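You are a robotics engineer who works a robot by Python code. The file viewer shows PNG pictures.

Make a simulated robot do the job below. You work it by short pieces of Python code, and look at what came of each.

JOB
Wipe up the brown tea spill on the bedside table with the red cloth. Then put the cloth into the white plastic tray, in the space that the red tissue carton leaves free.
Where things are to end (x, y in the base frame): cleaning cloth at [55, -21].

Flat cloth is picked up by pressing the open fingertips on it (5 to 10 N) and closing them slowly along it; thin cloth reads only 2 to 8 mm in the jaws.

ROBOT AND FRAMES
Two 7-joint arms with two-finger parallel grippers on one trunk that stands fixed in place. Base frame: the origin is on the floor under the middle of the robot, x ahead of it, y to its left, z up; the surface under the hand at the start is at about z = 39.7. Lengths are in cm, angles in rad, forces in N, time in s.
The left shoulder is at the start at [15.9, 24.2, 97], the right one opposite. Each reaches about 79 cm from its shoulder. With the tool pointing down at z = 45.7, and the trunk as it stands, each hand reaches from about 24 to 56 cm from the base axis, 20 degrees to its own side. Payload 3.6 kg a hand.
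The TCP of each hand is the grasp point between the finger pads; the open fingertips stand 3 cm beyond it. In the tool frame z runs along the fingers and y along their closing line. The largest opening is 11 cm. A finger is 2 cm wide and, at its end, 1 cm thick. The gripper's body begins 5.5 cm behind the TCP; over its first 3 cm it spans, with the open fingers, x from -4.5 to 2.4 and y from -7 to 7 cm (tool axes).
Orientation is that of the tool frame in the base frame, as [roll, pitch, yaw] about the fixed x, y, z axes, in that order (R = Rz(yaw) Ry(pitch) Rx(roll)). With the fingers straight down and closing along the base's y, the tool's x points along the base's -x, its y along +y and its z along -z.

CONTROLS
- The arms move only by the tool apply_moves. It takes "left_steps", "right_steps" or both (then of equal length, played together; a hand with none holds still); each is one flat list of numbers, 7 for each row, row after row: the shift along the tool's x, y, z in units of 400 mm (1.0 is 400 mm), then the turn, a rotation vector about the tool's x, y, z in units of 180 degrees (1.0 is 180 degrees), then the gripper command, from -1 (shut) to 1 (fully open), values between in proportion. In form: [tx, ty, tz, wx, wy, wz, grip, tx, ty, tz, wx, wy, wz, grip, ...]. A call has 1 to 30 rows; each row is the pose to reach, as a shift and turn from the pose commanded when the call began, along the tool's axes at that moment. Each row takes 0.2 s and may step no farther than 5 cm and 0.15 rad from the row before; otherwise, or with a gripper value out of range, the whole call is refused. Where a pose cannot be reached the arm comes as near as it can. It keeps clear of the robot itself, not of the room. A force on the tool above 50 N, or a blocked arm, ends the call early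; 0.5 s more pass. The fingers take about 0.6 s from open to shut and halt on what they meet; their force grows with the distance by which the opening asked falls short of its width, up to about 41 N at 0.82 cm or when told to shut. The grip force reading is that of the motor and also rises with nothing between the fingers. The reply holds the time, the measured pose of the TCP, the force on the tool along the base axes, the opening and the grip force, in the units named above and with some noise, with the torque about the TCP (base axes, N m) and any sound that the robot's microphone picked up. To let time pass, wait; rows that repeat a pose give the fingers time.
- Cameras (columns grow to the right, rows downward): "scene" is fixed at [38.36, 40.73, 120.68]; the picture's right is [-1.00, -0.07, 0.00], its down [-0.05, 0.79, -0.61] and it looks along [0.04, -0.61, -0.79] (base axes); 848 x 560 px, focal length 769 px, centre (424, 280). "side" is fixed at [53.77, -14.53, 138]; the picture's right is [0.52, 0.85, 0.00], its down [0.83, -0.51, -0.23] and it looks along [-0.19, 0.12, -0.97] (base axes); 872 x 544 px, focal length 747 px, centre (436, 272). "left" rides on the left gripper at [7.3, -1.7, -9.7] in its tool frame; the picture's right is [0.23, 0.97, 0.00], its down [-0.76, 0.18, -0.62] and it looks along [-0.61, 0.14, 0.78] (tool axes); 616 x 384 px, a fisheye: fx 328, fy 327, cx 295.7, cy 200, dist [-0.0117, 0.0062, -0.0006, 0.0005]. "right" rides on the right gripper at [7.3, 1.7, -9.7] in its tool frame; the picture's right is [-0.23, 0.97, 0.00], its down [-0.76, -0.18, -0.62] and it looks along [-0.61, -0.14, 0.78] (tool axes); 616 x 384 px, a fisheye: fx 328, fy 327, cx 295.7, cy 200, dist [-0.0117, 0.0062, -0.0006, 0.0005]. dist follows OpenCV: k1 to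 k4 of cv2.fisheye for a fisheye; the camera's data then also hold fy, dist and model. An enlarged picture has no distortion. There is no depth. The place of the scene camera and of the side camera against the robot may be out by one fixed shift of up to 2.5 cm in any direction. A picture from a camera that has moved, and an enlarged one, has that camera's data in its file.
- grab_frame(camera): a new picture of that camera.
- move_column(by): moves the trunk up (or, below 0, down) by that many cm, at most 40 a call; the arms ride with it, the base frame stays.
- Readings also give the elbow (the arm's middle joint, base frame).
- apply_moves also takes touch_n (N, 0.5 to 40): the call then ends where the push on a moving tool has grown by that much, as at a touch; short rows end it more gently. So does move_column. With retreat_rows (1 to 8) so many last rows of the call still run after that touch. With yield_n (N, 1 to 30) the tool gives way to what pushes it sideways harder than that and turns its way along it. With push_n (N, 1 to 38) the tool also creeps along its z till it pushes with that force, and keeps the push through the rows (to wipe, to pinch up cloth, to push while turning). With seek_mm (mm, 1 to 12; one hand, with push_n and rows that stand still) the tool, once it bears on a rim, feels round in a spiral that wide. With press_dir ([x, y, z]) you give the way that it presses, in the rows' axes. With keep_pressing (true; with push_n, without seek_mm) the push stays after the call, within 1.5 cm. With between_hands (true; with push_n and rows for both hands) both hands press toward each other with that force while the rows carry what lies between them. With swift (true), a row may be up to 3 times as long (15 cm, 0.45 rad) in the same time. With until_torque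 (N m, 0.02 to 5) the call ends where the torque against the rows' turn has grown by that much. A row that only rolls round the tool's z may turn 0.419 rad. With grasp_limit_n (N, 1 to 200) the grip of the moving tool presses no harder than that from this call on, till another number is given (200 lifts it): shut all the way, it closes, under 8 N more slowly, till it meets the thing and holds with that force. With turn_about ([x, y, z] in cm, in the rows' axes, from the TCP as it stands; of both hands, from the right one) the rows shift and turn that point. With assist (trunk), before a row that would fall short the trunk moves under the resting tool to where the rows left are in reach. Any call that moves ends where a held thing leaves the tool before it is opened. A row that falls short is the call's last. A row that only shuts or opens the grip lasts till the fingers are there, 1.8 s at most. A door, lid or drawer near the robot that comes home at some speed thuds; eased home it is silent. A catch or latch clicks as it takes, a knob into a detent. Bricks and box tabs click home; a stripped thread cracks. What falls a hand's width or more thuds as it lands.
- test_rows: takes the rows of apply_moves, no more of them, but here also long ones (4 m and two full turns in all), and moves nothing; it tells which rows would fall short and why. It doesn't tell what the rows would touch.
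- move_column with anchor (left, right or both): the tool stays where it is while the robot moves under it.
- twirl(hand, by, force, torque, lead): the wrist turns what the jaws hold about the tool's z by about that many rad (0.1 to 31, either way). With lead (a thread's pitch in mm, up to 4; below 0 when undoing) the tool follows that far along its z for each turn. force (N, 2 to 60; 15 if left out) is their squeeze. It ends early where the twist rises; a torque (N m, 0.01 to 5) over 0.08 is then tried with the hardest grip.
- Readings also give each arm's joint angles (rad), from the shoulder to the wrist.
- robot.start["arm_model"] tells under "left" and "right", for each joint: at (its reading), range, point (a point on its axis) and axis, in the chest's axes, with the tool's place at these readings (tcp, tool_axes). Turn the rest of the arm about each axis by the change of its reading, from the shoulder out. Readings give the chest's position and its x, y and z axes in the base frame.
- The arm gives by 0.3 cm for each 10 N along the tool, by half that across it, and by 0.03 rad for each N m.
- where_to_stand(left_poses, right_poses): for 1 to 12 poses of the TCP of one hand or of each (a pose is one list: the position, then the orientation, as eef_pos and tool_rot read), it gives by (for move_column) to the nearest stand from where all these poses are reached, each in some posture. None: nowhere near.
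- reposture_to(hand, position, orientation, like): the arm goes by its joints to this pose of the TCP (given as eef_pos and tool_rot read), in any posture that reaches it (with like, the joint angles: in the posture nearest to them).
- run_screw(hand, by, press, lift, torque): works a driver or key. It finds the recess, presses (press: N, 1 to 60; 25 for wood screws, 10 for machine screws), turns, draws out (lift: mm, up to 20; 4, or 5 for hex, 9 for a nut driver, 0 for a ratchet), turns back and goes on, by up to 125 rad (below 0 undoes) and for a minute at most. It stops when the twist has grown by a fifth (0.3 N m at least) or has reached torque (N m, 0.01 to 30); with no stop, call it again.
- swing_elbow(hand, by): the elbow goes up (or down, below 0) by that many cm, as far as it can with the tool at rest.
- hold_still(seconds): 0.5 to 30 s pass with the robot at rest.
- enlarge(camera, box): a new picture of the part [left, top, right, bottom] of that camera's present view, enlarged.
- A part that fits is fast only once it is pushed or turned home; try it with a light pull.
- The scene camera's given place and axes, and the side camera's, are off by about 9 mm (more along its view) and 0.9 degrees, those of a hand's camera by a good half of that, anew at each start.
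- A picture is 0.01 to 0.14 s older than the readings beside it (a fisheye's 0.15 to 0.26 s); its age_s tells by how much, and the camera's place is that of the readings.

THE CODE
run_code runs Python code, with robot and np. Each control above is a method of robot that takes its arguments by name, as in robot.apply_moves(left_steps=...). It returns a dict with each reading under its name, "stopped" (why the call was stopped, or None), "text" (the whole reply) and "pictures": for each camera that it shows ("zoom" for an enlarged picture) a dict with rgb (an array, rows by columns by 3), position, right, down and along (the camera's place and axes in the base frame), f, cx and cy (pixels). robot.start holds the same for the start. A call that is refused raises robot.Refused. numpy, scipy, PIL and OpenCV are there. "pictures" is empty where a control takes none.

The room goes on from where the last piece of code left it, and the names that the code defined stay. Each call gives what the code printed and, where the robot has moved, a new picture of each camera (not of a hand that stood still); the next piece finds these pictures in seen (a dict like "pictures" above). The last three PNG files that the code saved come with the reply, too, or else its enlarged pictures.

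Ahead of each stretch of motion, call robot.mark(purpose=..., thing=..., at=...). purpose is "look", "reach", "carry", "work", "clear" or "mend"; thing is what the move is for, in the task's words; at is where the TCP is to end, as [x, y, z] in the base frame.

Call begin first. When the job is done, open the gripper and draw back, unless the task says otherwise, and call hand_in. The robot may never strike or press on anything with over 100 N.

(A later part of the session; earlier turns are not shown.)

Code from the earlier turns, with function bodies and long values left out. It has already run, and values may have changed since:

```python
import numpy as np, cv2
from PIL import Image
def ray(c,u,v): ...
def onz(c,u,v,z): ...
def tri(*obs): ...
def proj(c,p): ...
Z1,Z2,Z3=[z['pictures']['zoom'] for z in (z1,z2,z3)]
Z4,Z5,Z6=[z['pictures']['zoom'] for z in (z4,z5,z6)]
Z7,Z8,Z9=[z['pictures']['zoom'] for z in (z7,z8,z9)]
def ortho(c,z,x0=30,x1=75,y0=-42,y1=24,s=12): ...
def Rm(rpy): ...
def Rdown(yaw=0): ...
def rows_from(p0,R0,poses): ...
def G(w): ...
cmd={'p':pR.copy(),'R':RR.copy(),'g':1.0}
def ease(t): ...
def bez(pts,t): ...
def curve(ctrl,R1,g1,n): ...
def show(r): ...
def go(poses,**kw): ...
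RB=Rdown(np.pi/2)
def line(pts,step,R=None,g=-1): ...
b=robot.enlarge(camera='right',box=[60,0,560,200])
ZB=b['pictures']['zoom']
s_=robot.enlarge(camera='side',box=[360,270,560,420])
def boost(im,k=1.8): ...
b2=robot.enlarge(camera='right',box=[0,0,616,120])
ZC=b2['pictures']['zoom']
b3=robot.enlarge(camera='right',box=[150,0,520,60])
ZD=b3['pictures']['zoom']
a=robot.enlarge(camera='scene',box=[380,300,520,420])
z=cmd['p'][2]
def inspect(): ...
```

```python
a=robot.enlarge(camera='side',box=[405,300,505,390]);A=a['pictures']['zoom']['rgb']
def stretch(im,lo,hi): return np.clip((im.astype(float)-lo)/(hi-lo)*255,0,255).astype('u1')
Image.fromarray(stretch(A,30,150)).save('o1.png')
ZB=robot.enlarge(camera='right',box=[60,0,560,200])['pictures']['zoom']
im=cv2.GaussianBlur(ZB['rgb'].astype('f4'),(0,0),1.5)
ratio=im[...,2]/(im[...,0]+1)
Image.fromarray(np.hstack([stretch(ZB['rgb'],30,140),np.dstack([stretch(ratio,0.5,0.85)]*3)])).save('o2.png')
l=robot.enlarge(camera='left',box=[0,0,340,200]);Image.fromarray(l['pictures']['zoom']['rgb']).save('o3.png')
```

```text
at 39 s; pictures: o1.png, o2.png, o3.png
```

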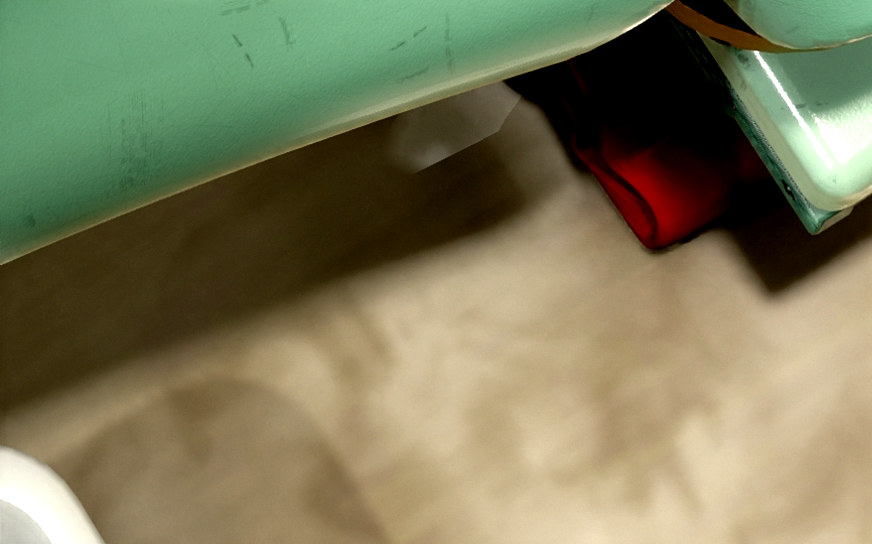

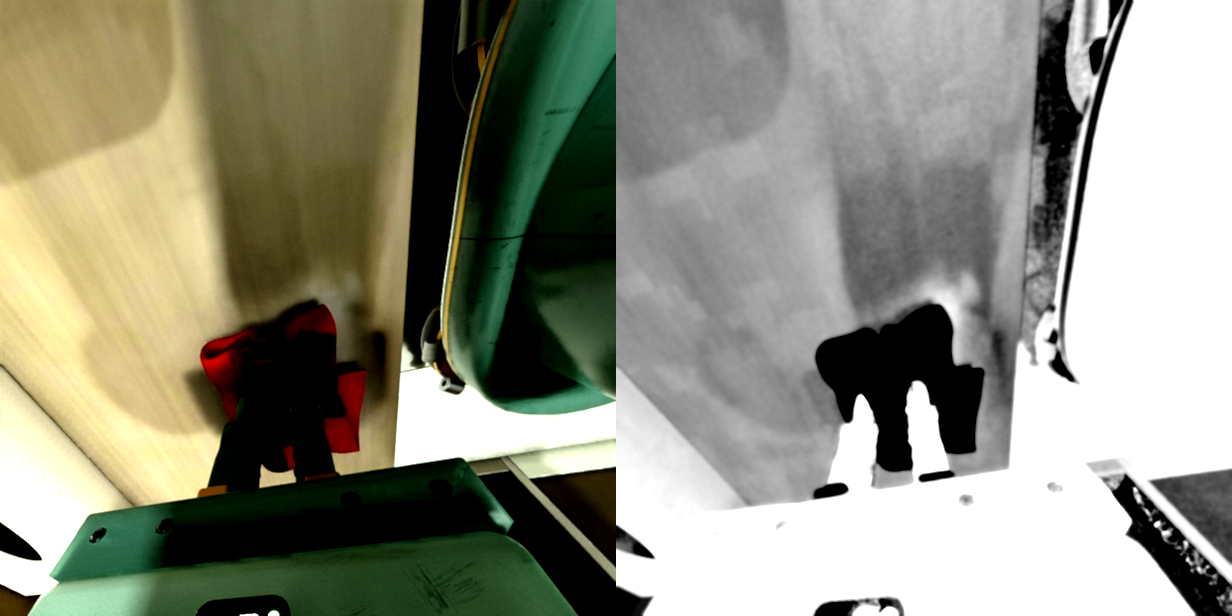

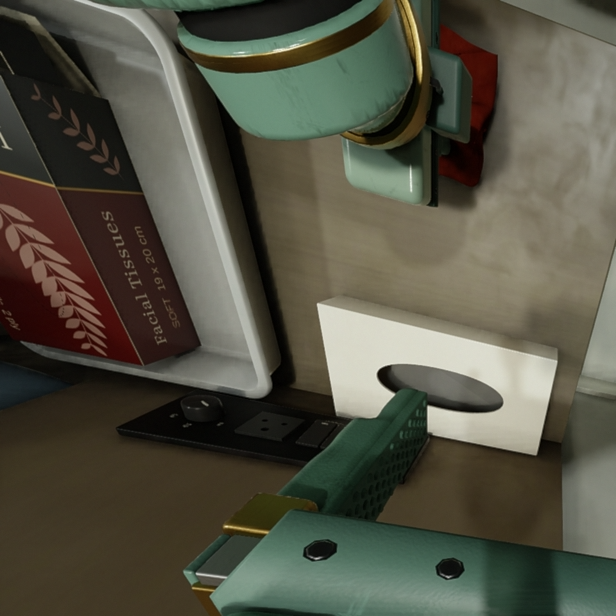

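```python
poses=curve([[41.5,2,53],[49,-6,59]],RB,-1,12)
t=robot.test_rows(right_steps=rows_from(cmd['p'],cmd['R'],poses));print(t['text'])
if 'every row is in reach' in t['text']:
    robot.mark(purpose='carry',thing='red cloth',at=[55,-21,45.5])
    r=go(poses)
    a=robot.enlarge(camera='scene',box=[260,260,520,500])
    l=robot.enlarge(camera='left',box=[0,0,340,200])
    s_=robot.enlarge(camera='side',box=[360,230,580,420])
```

```text
every row is in reach
{'stopped': None, 'clock': 41.9, 'right_eef_pos': [48.93, -5.84, 58.91], 'right_tool_rot': [3.14, 0.007, -1.569], 'right_contact_force': [0.9, 0.1, 0.2], 'right_torque': [0.03, -0.05, -0.01], 'right_width': 1.81, 'right_finger_force': 38.4}
["right joints allow a turn about the tool's z of: [2.618, -3.316]"]
at 42 s; pictures: scene, right, side, 058_zoom.png, 059_zoom.png, 060_zoom.png
```

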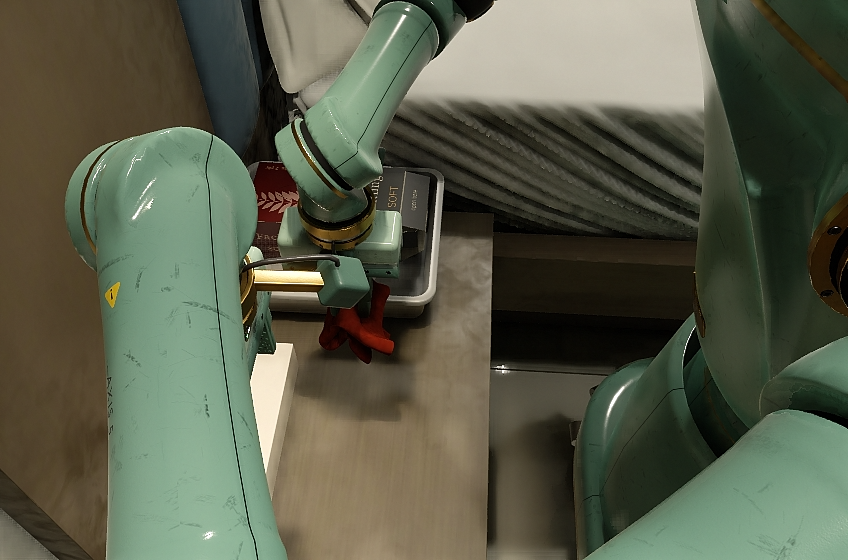

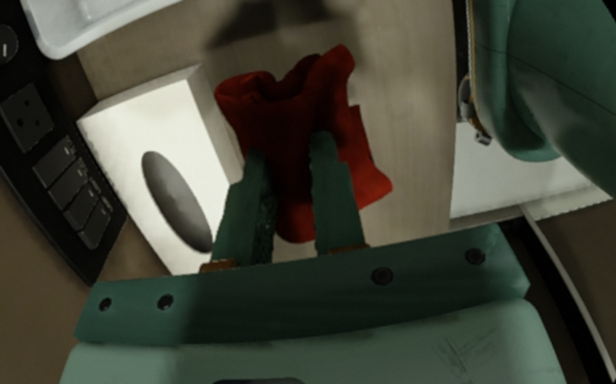

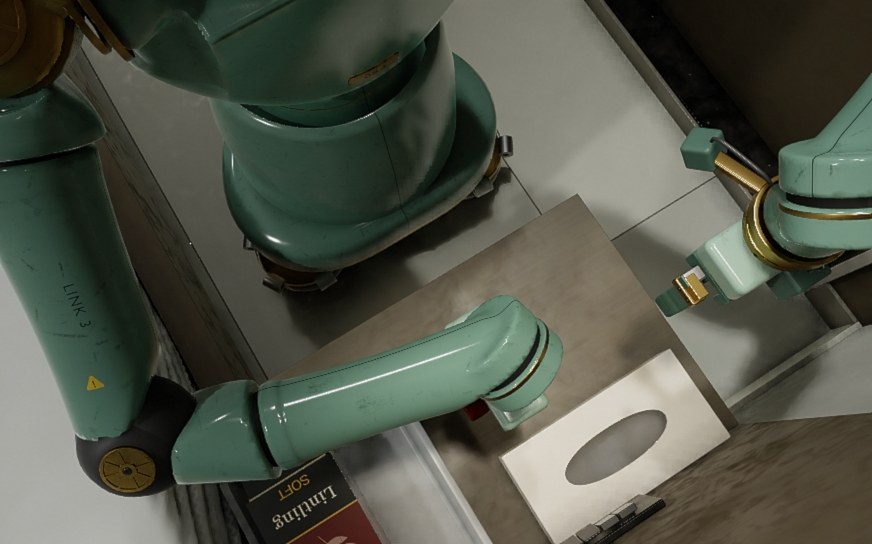

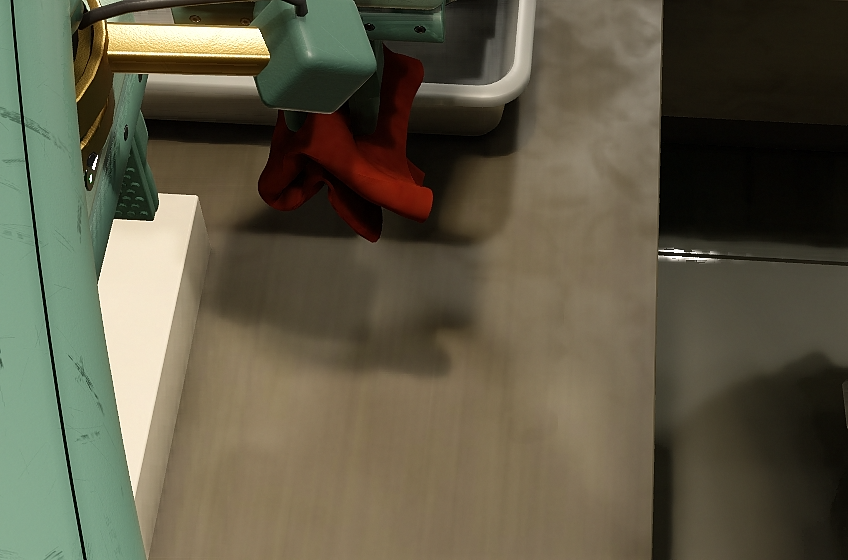

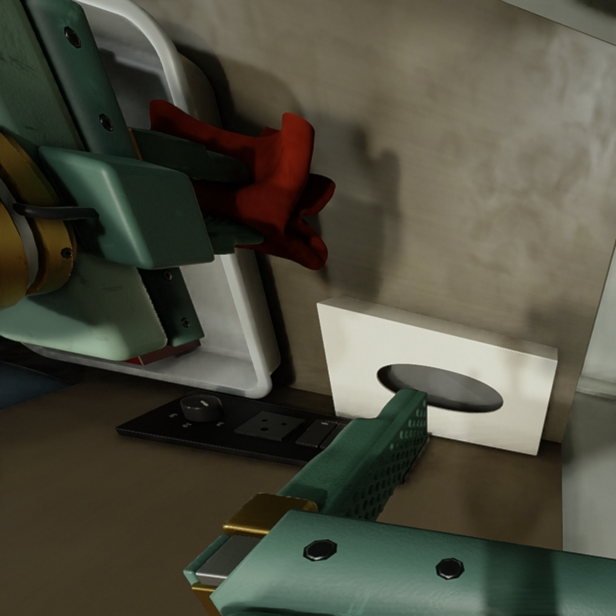

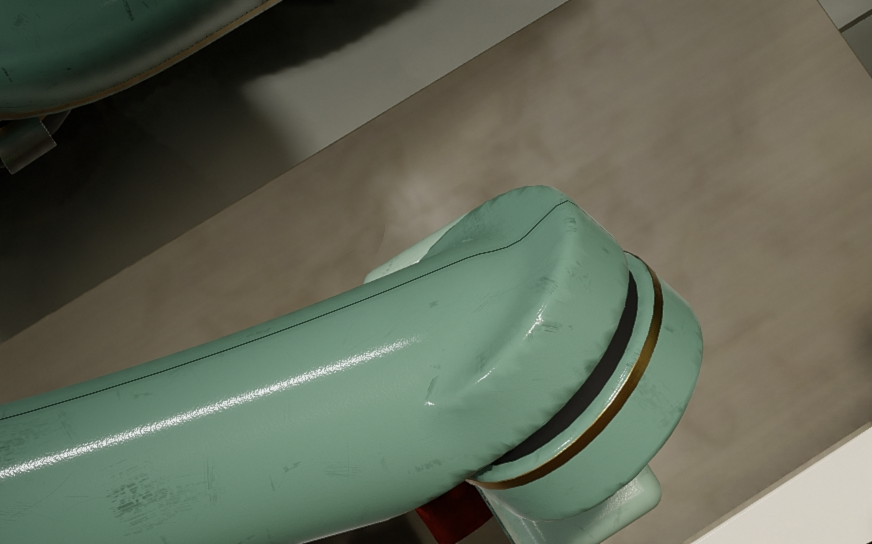

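```python
ZA=a['pictures']['zoom'];ZL=l['pictures']['zoom'];c=seen['right']
tcp=np.array(r['right_eef_pos'])
for n,o in {'low tip':[(ZA,375,241),(ZL,334,184)],'-y near corner':[(ZA,421,60),(ZL,152,102),(c,345,45)],'+y near corner':[(ZA,432,190),(ZL,286,113),(c,391,188)],'+y far':[(ZA,272,208),(ZL,320,268)]}.items():
    p,e=tri(*o);print(n,p,(p-tcp).round(1),e)
print('-y far',onz(c,218,85,55.5)-tcp,onz(c,218,85,56.5)-tcp)
# tray floor edge and rim from first right-camera picture
for uv in [(384,55),(400,220),(413,365)]: print('floor edge',onz(Z4,*uv,40.1).round(1))
for uv in [(420,40),(430,220),(440,385)]: print('rim inner',onz(Z4,*uv,45).round(1))
for uv in [(265,138),(290,248),(328,426)]: print('carton',onz(Z4,*uv,47.6).round(1))
print('carton foot',onz(Z6,141,191,40.1),onz(Z3,503,348,40.1))
ZB=robot.enlarge(camera='right',box=[60,0,560,200])['pictures']['zoom']
Image.fromarray(boost(ZB['rgb'],1.6)).save('o1.png')
Image.fromarray(boost(ortho(ZB,39.7,32,60,-30,10,s=22),1.6)).save('o2.png')
```

```text
low tip [47.17 -2.97 49.03] [-1.8  2.9 -9.9] [0.23, 0.23]
-y near corner [45.63 -9.9  54.15] [-3.3 -4.1 -4.8] [0.21, 0.34, 0.19]
+y near corner [44.39 -2.19 54.89] [-4.5  3.6 -4. ] [0.16, 0.32, 0.21]
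+y far [54.06 -8.81 42.02] [  5.1  -3.  -16.9] [0.28, 0.28]
-y far [ 2.44910245 -3.9157197  -3.41      ] [ 2.13301765 -4.18143357 -2.41      ]
floor edge [ 44.4 -17.4  40.1]
floor edge [ 54.3 -17.3  40.1]
floor edge [ 66.6 -17.4  40.1]
rim inner [ 44.3 -16.   45. ]
rim inner [ 53.7 -16.   45. ]
rim inner [ 66.4 -16.   45. ]
carton [ 46.6 -25.6  47.6]
carton [ 52.6 -25.6  47.6]
carton [ 66.6 -25.7  47.6]
carton foot [ 52.1006422  -25.26930749  40.1       ] [ 46.30932752 -23.98365214  40.1       ]
at 43 s; pictures: o1.png, o2.png
```

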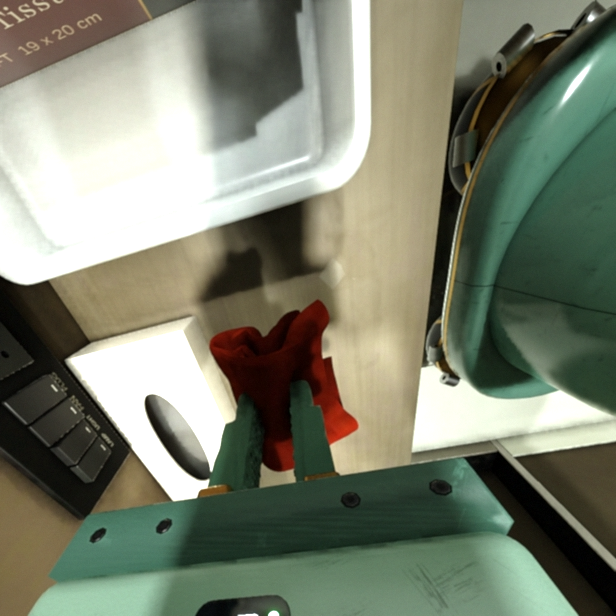

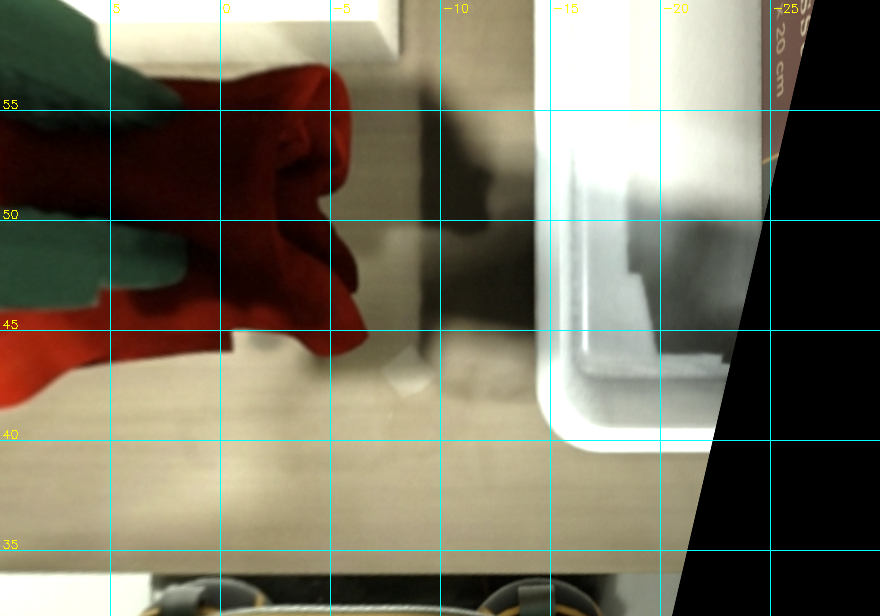

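```python
Zs=robot.enlarge(camera='scene',box=[350,325,490,445])['pictures']['zoom']
Zr=robot.enlarge(camera='right',box=[290,0,460,130])['pictures']['zoom']
Zl=robot.enlarge(camera='left',box=[0,0,340,200])['pictures']['zoom']
def orth0(c,z=39.7,x0=34,x1=50,y0=-15,y1=3,s=28):
    xs=np.arange(x1,x0,-1/s);ys=np.arange(y1,y0,-1/s)
    X,Y=np.meshgrid(xs,ys,indexing='ij')
    Q=np.stack([X,Y,np.full_like(X,z)],-1)-c['position']
    x,y,zz=Q@c['right'],Q@c['down'],Q@c['along']
    return cv2.remap(np.ascontiguousarray(c['rgb']),(c['cx']+c['f']*x/zz).astype('f4'),(c['cy']+c['f']*y/zz).astype('f4'),cv2.INTER_LINEAR)
def rat(im):
    im=cv2.GaussianBlur(im.astype('f4'),(0,0),2);return np.dstack([stretch(im[...,2]/(im[...,0]+1),0.35,0.85)]*3)
ims=[orth0(c) for c in (Zs,Zr,Zl)]
old=[orth0(c) for c in (Z2,Z7,Z6)]
Image.fromarray(np.vstack([np.hstack([stretch(i,30,160) for i in ims]),np.hstack([rat(i) for i in ims]),np.hstack([rat(i) for i in old])])).save('o1.png')
Image.fromarray(stretch(Zr['rgb'],30,150)).save('o2.png')
```

```text
at 43 s; pictures: o1.png, o2.png
```

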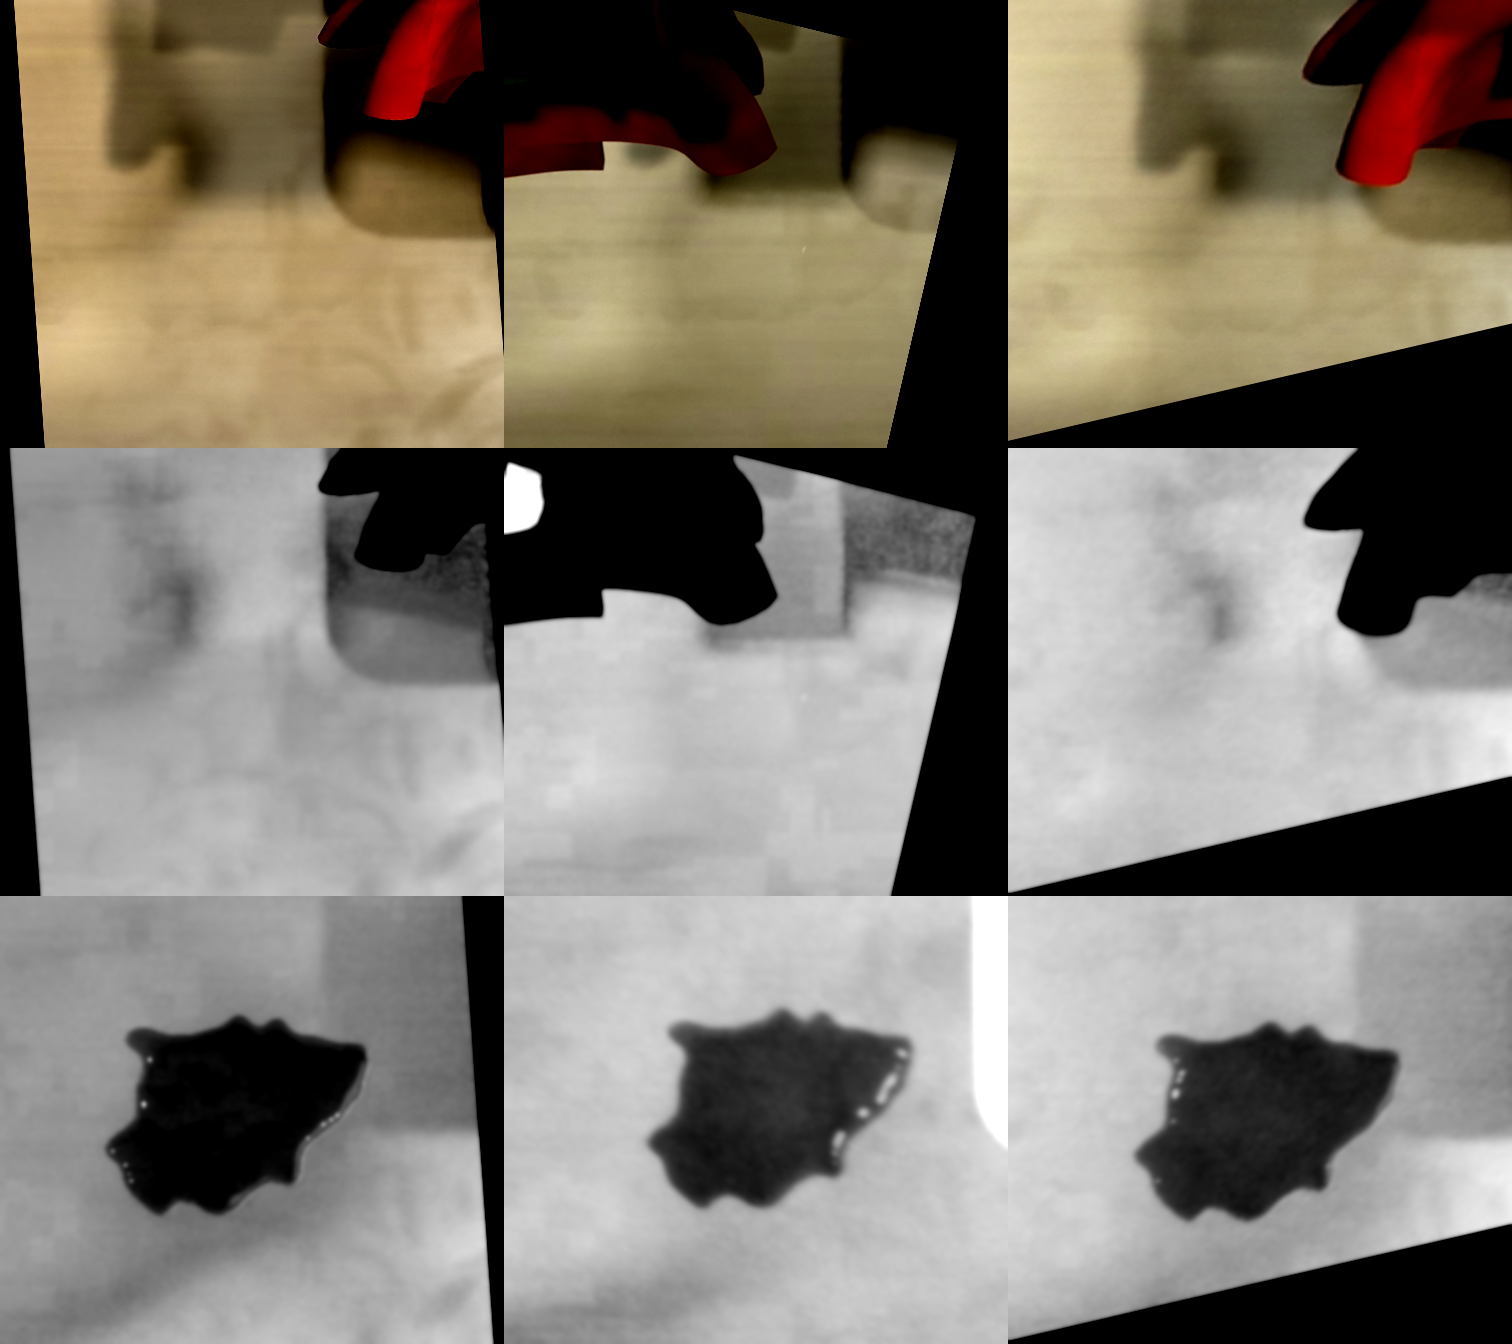

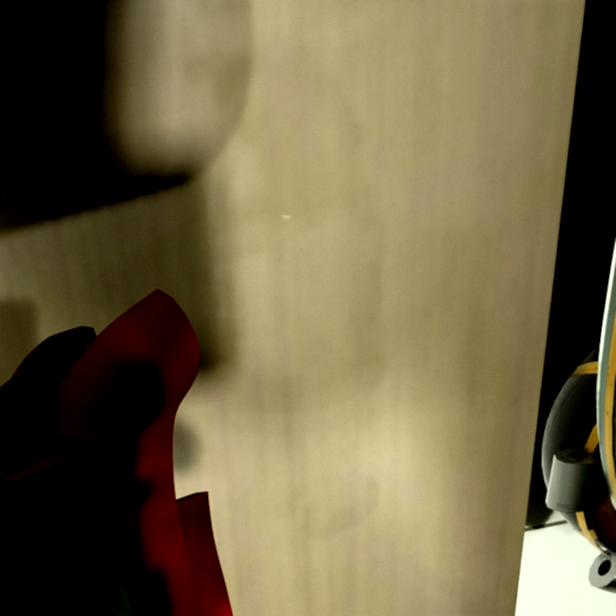

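```python
robot.mark(purpose='carry',thing='red cloth',at=[55.5,-20.9,46])
poses=curve([[53,-15,60],[55.5,-20.9,60],[55.5,-20.9,54.5]],RB,-1,14)
t=robot.test_rows(right_steps=rows_from(cmd['p'],cmd['R'],poses));print(t['text'])
if 'every row is in reach' in t['text']:
    r=go(poses)
    l=robot.enlarge(camera='left',box=[0,0,160,200])
    b=robot.enlarge(camera='right',box=[100,0,500,260])
```

```text
every row is in reach
{'stopped': None, 'clock': 46.7, 'right_eef_pos': [55.47, -20.56, 54.08], 'right_tool_rot': [-3.141, 0.005, -1.569], 'right_contact_force': [-0.7, -0.5, -0.6], 'right_torque': [0.01, -0.07, 0.0], 'right_width': 1.81, 'right_finger_force': 38.4}
["right joints allow a turn about the tool's z of: [3.142, -2.793]"]
at 47 s; pictures: scene, right, side, 068_zoom.png, 069_zoom.png
```

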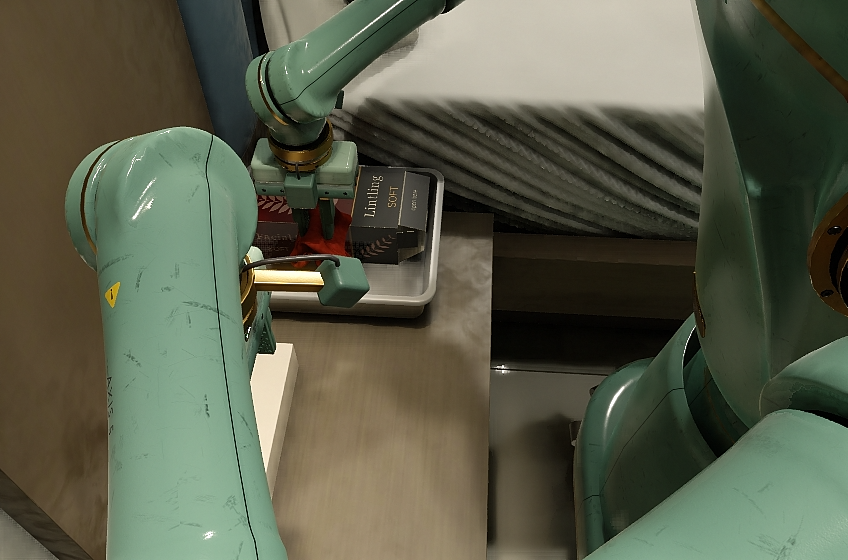

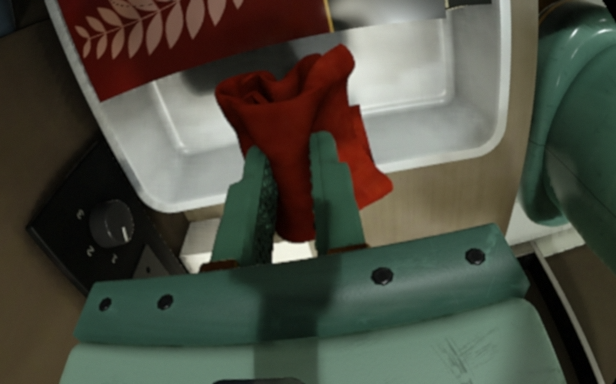

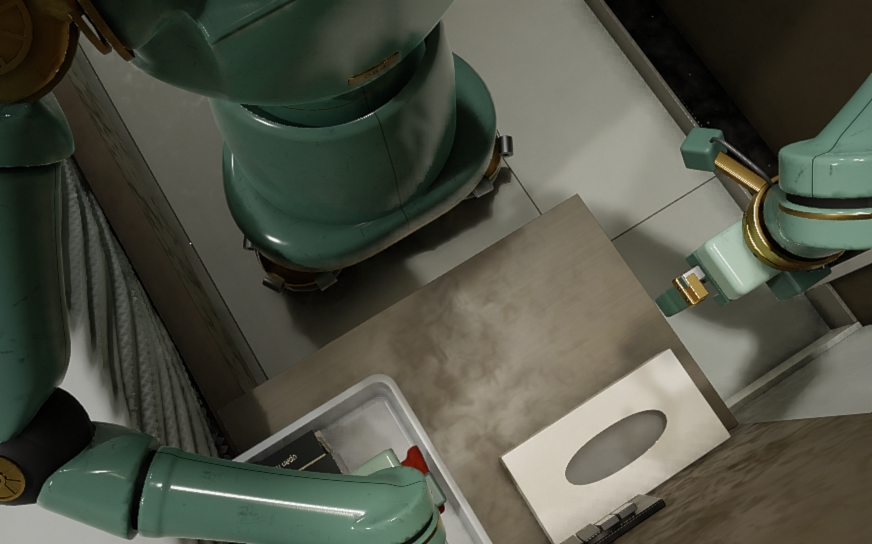

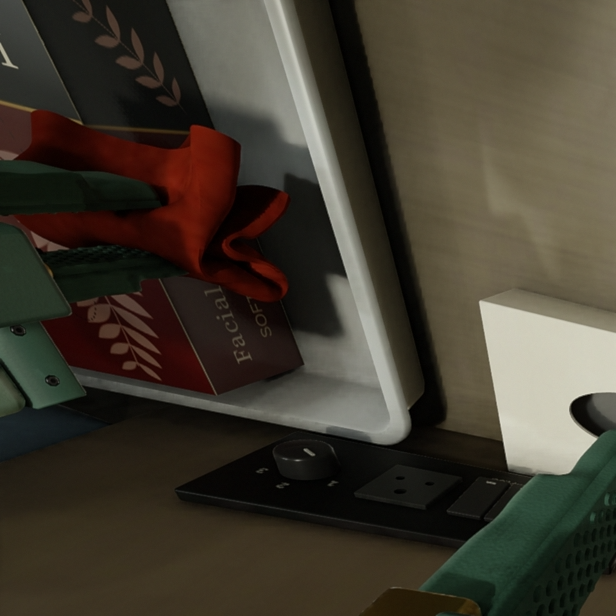

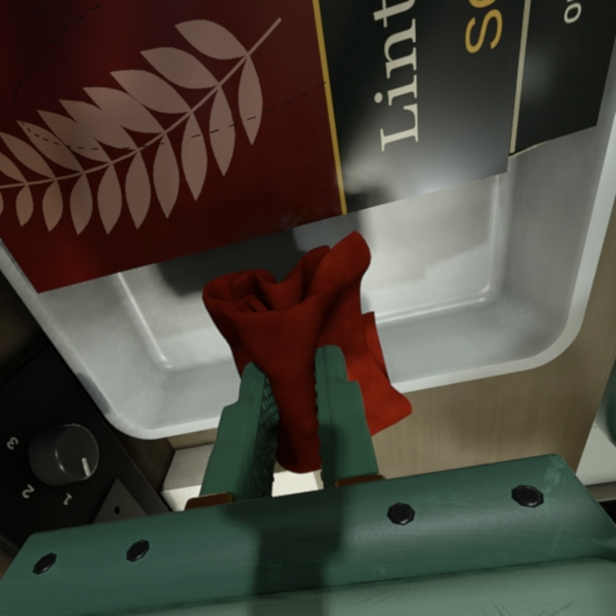

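```python
ZB=b['pictures']['zoom'];ZL=l['pictures']['zoom']
print('carton edge',tri((ZB,344,214),(Z4,290,248),(Z9,84,125)))
print('-y corner',tri((ZB,357,232),(ZL,35,111)),'+y corner',tri((ZB,411,412),(ZL,192,126)))
print('rim inner',onz(ZB,480,369,45),'outer',onz(ZB,480,380,45))
s_=robot.enlarge(camera='side',box=[370,240,590,410]);a=robot.enlarge(camera='scene',box=[320,320,520,500])
Image.fromarray(stretch(s_['pictures']['zoom']['rgb'],30,170)).save('o1.png')
Image.fromarray(stretch(a['pictures']['zoom']['rgb'],30,170)).save('o2.png')
```

```text
carton edge (array([ 52.48, -25.27,  47.44]), [0.28, 0.37, 0.29])
-y corner (array([ 52.03, -24.77,  49.49]), [0.31, 0.31]) +y corner (array([ 50.73, -16.93,  50.35]), [0.23, 0.23])
rim inner [ 45.80100831 -14.81233094  45.        ] outer [ 45.7448949  -14.02320836  45.        ]
at 47 s; pictures: o1.png, o2.png
```

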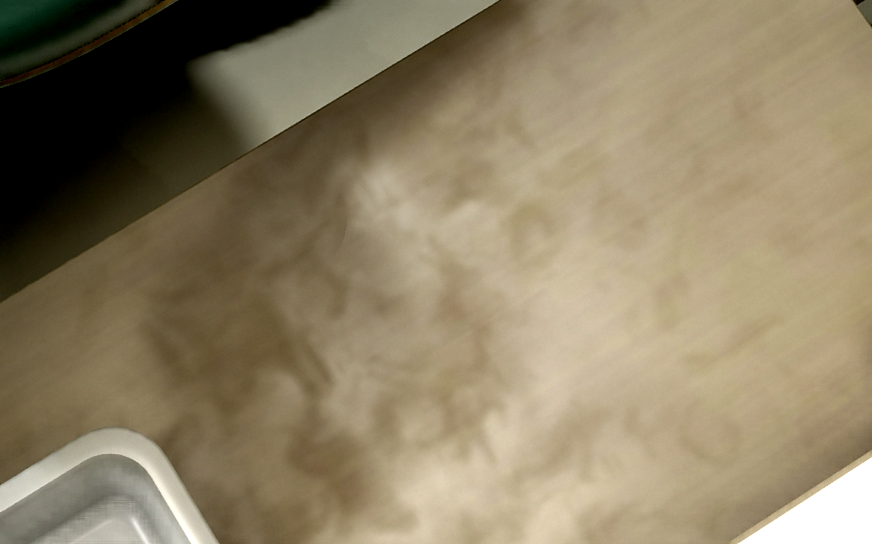

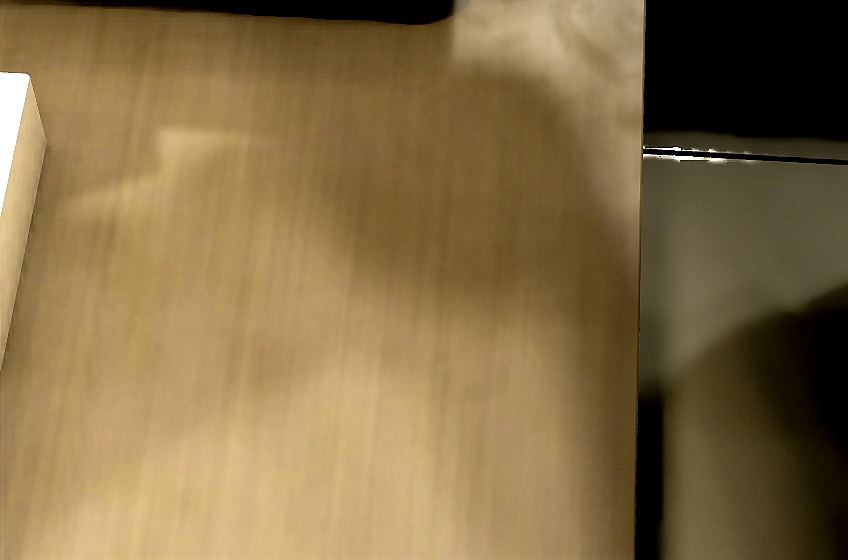

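```python
cmd['p']=np.array(r['right_eef_pos'])
r=go(line([[55.5,-20.6,45.8]],0.5),touch_n=3)
l=robot.enlarge(camera='left',box=[0,0,160,200])
b=robot.enlarge(camera='right',box=[100,0,500,260])
```

```text
{'stopped': None, 'clock': 50.9, 'right_eef_pos': [55.45, -20.67, 46.16], 'right_tool_rot': [-3.141, 0.005, -1.569], 'right_contact_force': [2.1, -0.5, 0.7], 'right_torque': [0.03, -0.05, -0.02], 'right_width': 1.81, 'right_finger_force': 38.5}
["right joints allow a turn about the tool's z of: [3.491, -2.618]"]
at 51 s; pictures: scene, right, side, 074_zoom.png, 075_zoom.png
```

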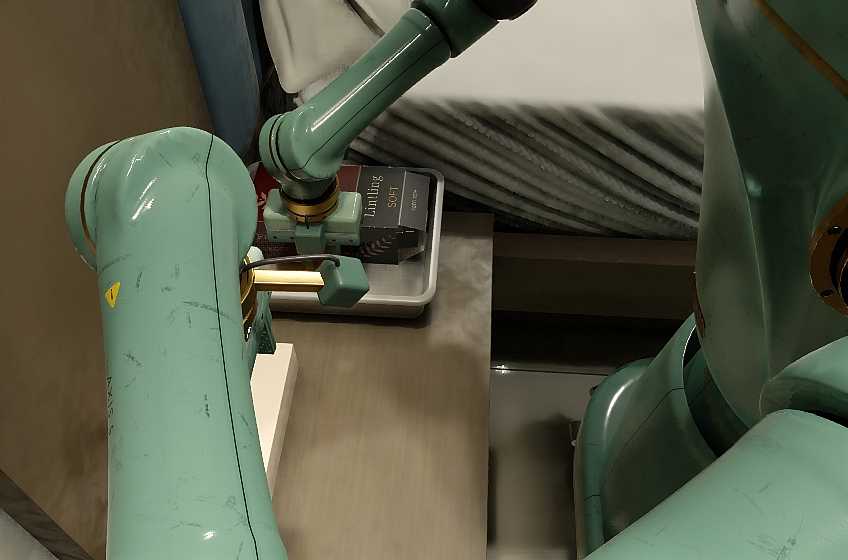

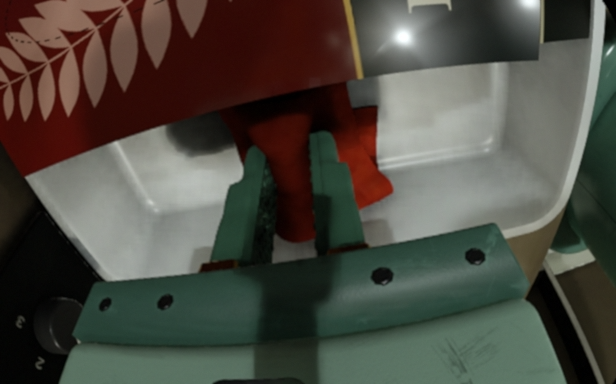

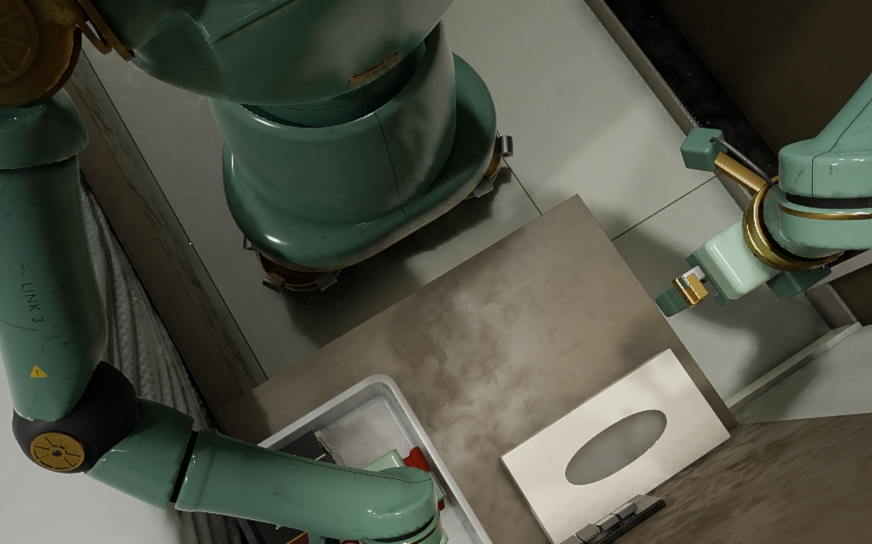

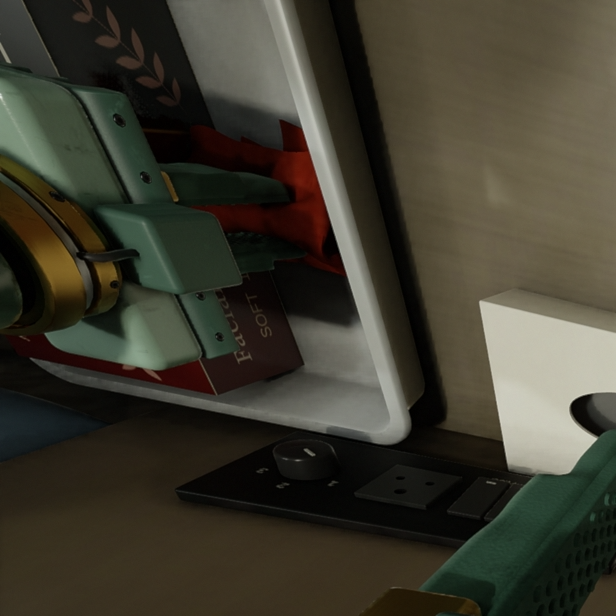

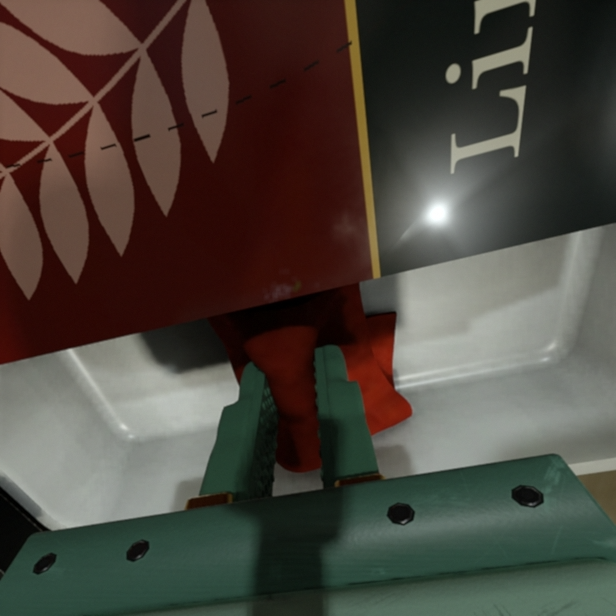

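```python
robot.mark(purpose='clear',thing='red cloth',at=[52,-24,68])
cmd['p']=np.array(r['right_eef_pos']);p0=cmd['p'].copy()
poses=[(p0,RB,G(w)) for w in (2.2,3.4,4.8,6.2,7.0)]
n=14
poses+=[(bez([p0,p0+[0,0,14],[52,-24,68]],ease(i/n)),RB,G(7+4*ease(i/n))) for i in range(1,n+1)]
t=robot.test_rows(right_steps=rows_from(cmd['p'],cmd['R'],poses));print(t['text'])
if 'every row is in reach' in t['text']:
    r=go(poses)
    l=robot.enlarge(camera='left',box=[0,0,160,200])
    b=robot.enlarge(camera='right',box=[100,0,500,200])
    s_=robot.enlarge(camera='side',box=[200,350,520,544])
```

```text
every row is in reach
{'stopped': None, 'clock': 55.5, 'right_eef_pos': [52.21, -24.1, 67.87], 'right_tool_rot': [3.14, 0.007, -1.571], 'right_contact_force': [0.0, -0.4, 0.1], 'right_torque': [-0.01, 0.0, -0.02], 'right_width': 10.94, 'right_finger_force': 0.1}
["right joints allow a turn about the tool's z of: [2.967, -3.491]"]
at 55 s; pictures: scene, right, side, 079_zoom.png, 080_zoom.png, 081_zoom.png
```

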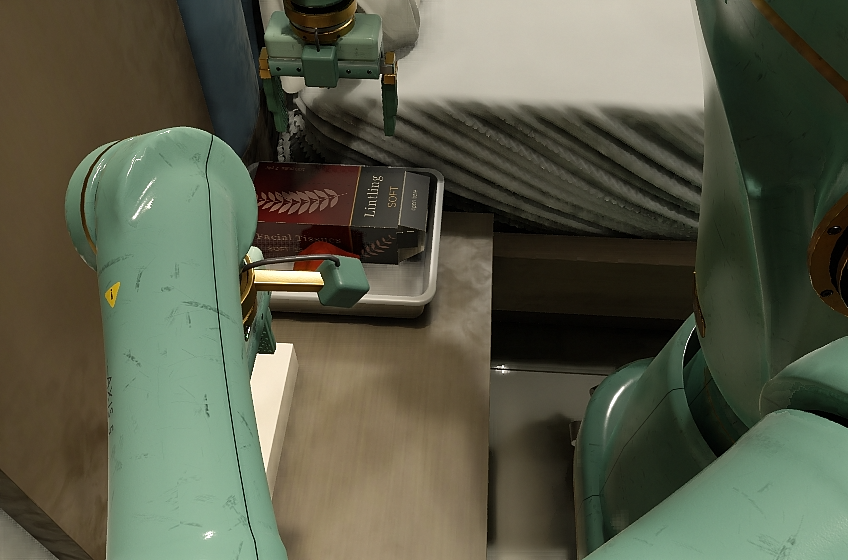

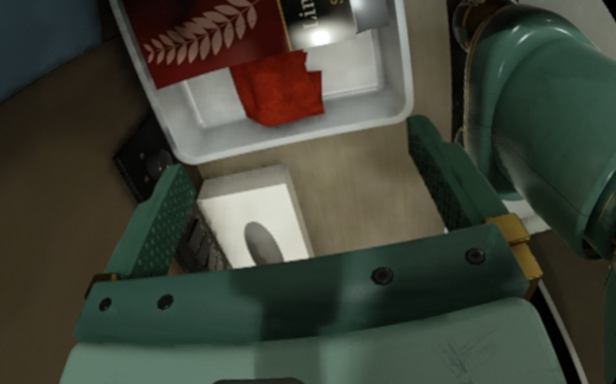

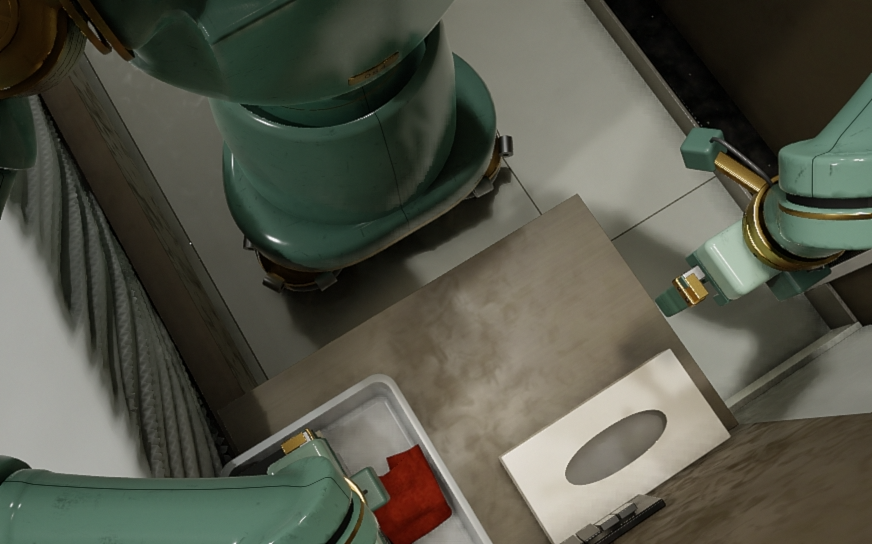

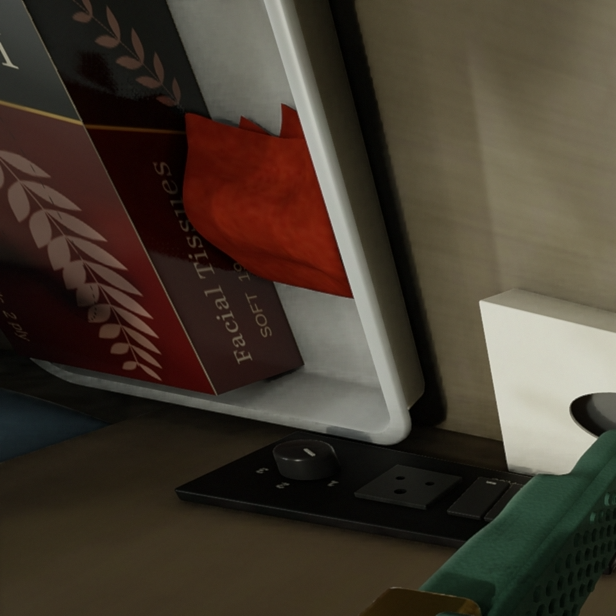

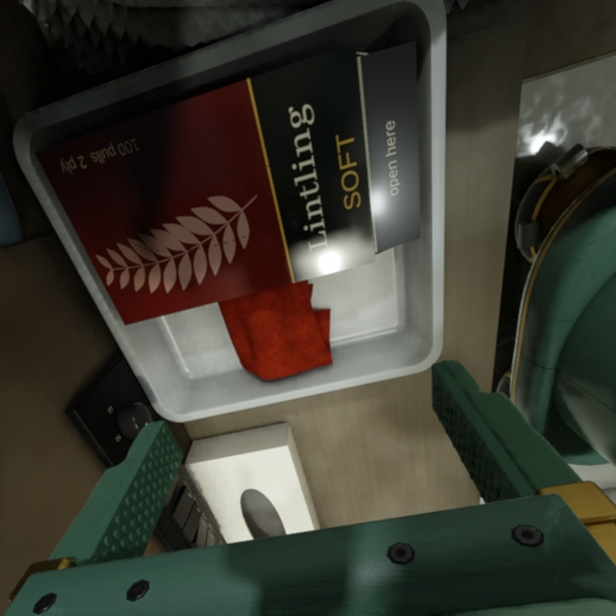

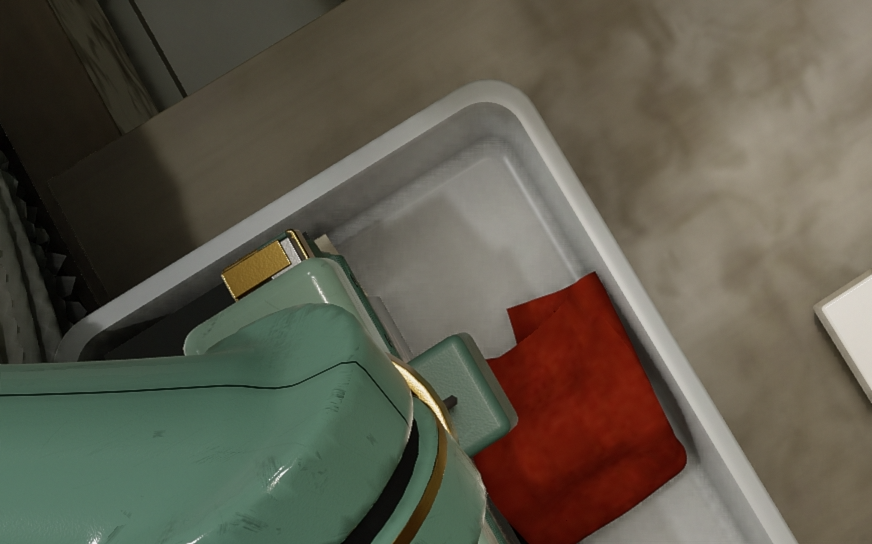

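```python
ZB=b['pictures']['zoom'];ZL=l['pictures']['zoom'];ZS=s_['pictures']['zoom']
pts=[onz(ZB,332,363,42),onz(ZB,244,367,41.5),onz(ZL,187,113,42),onz(ZL,256,276,41.5)]
print(np.round(pts,1),np.mean(pts,0).round(1))
print(onz(ZS,596,272,42).round(1),onz(ZS,686,462,41.5).round(1))
```

```text
[[ 50.7 -15.7  42. ]
 [ 59.6 -17.1  41.5]
 [ 51.2 -24.7  42. ]
 [ 59.8 -24.9  41.5]] [ 55.3 -20.6  41.8]
[ 52.3 -16.2  42. ] [ 61.6 -17.1  41.5]
at 55 s; pictures: none, as the robot has not moved
```

Request:
hand_in()

```text
Handed in.
```

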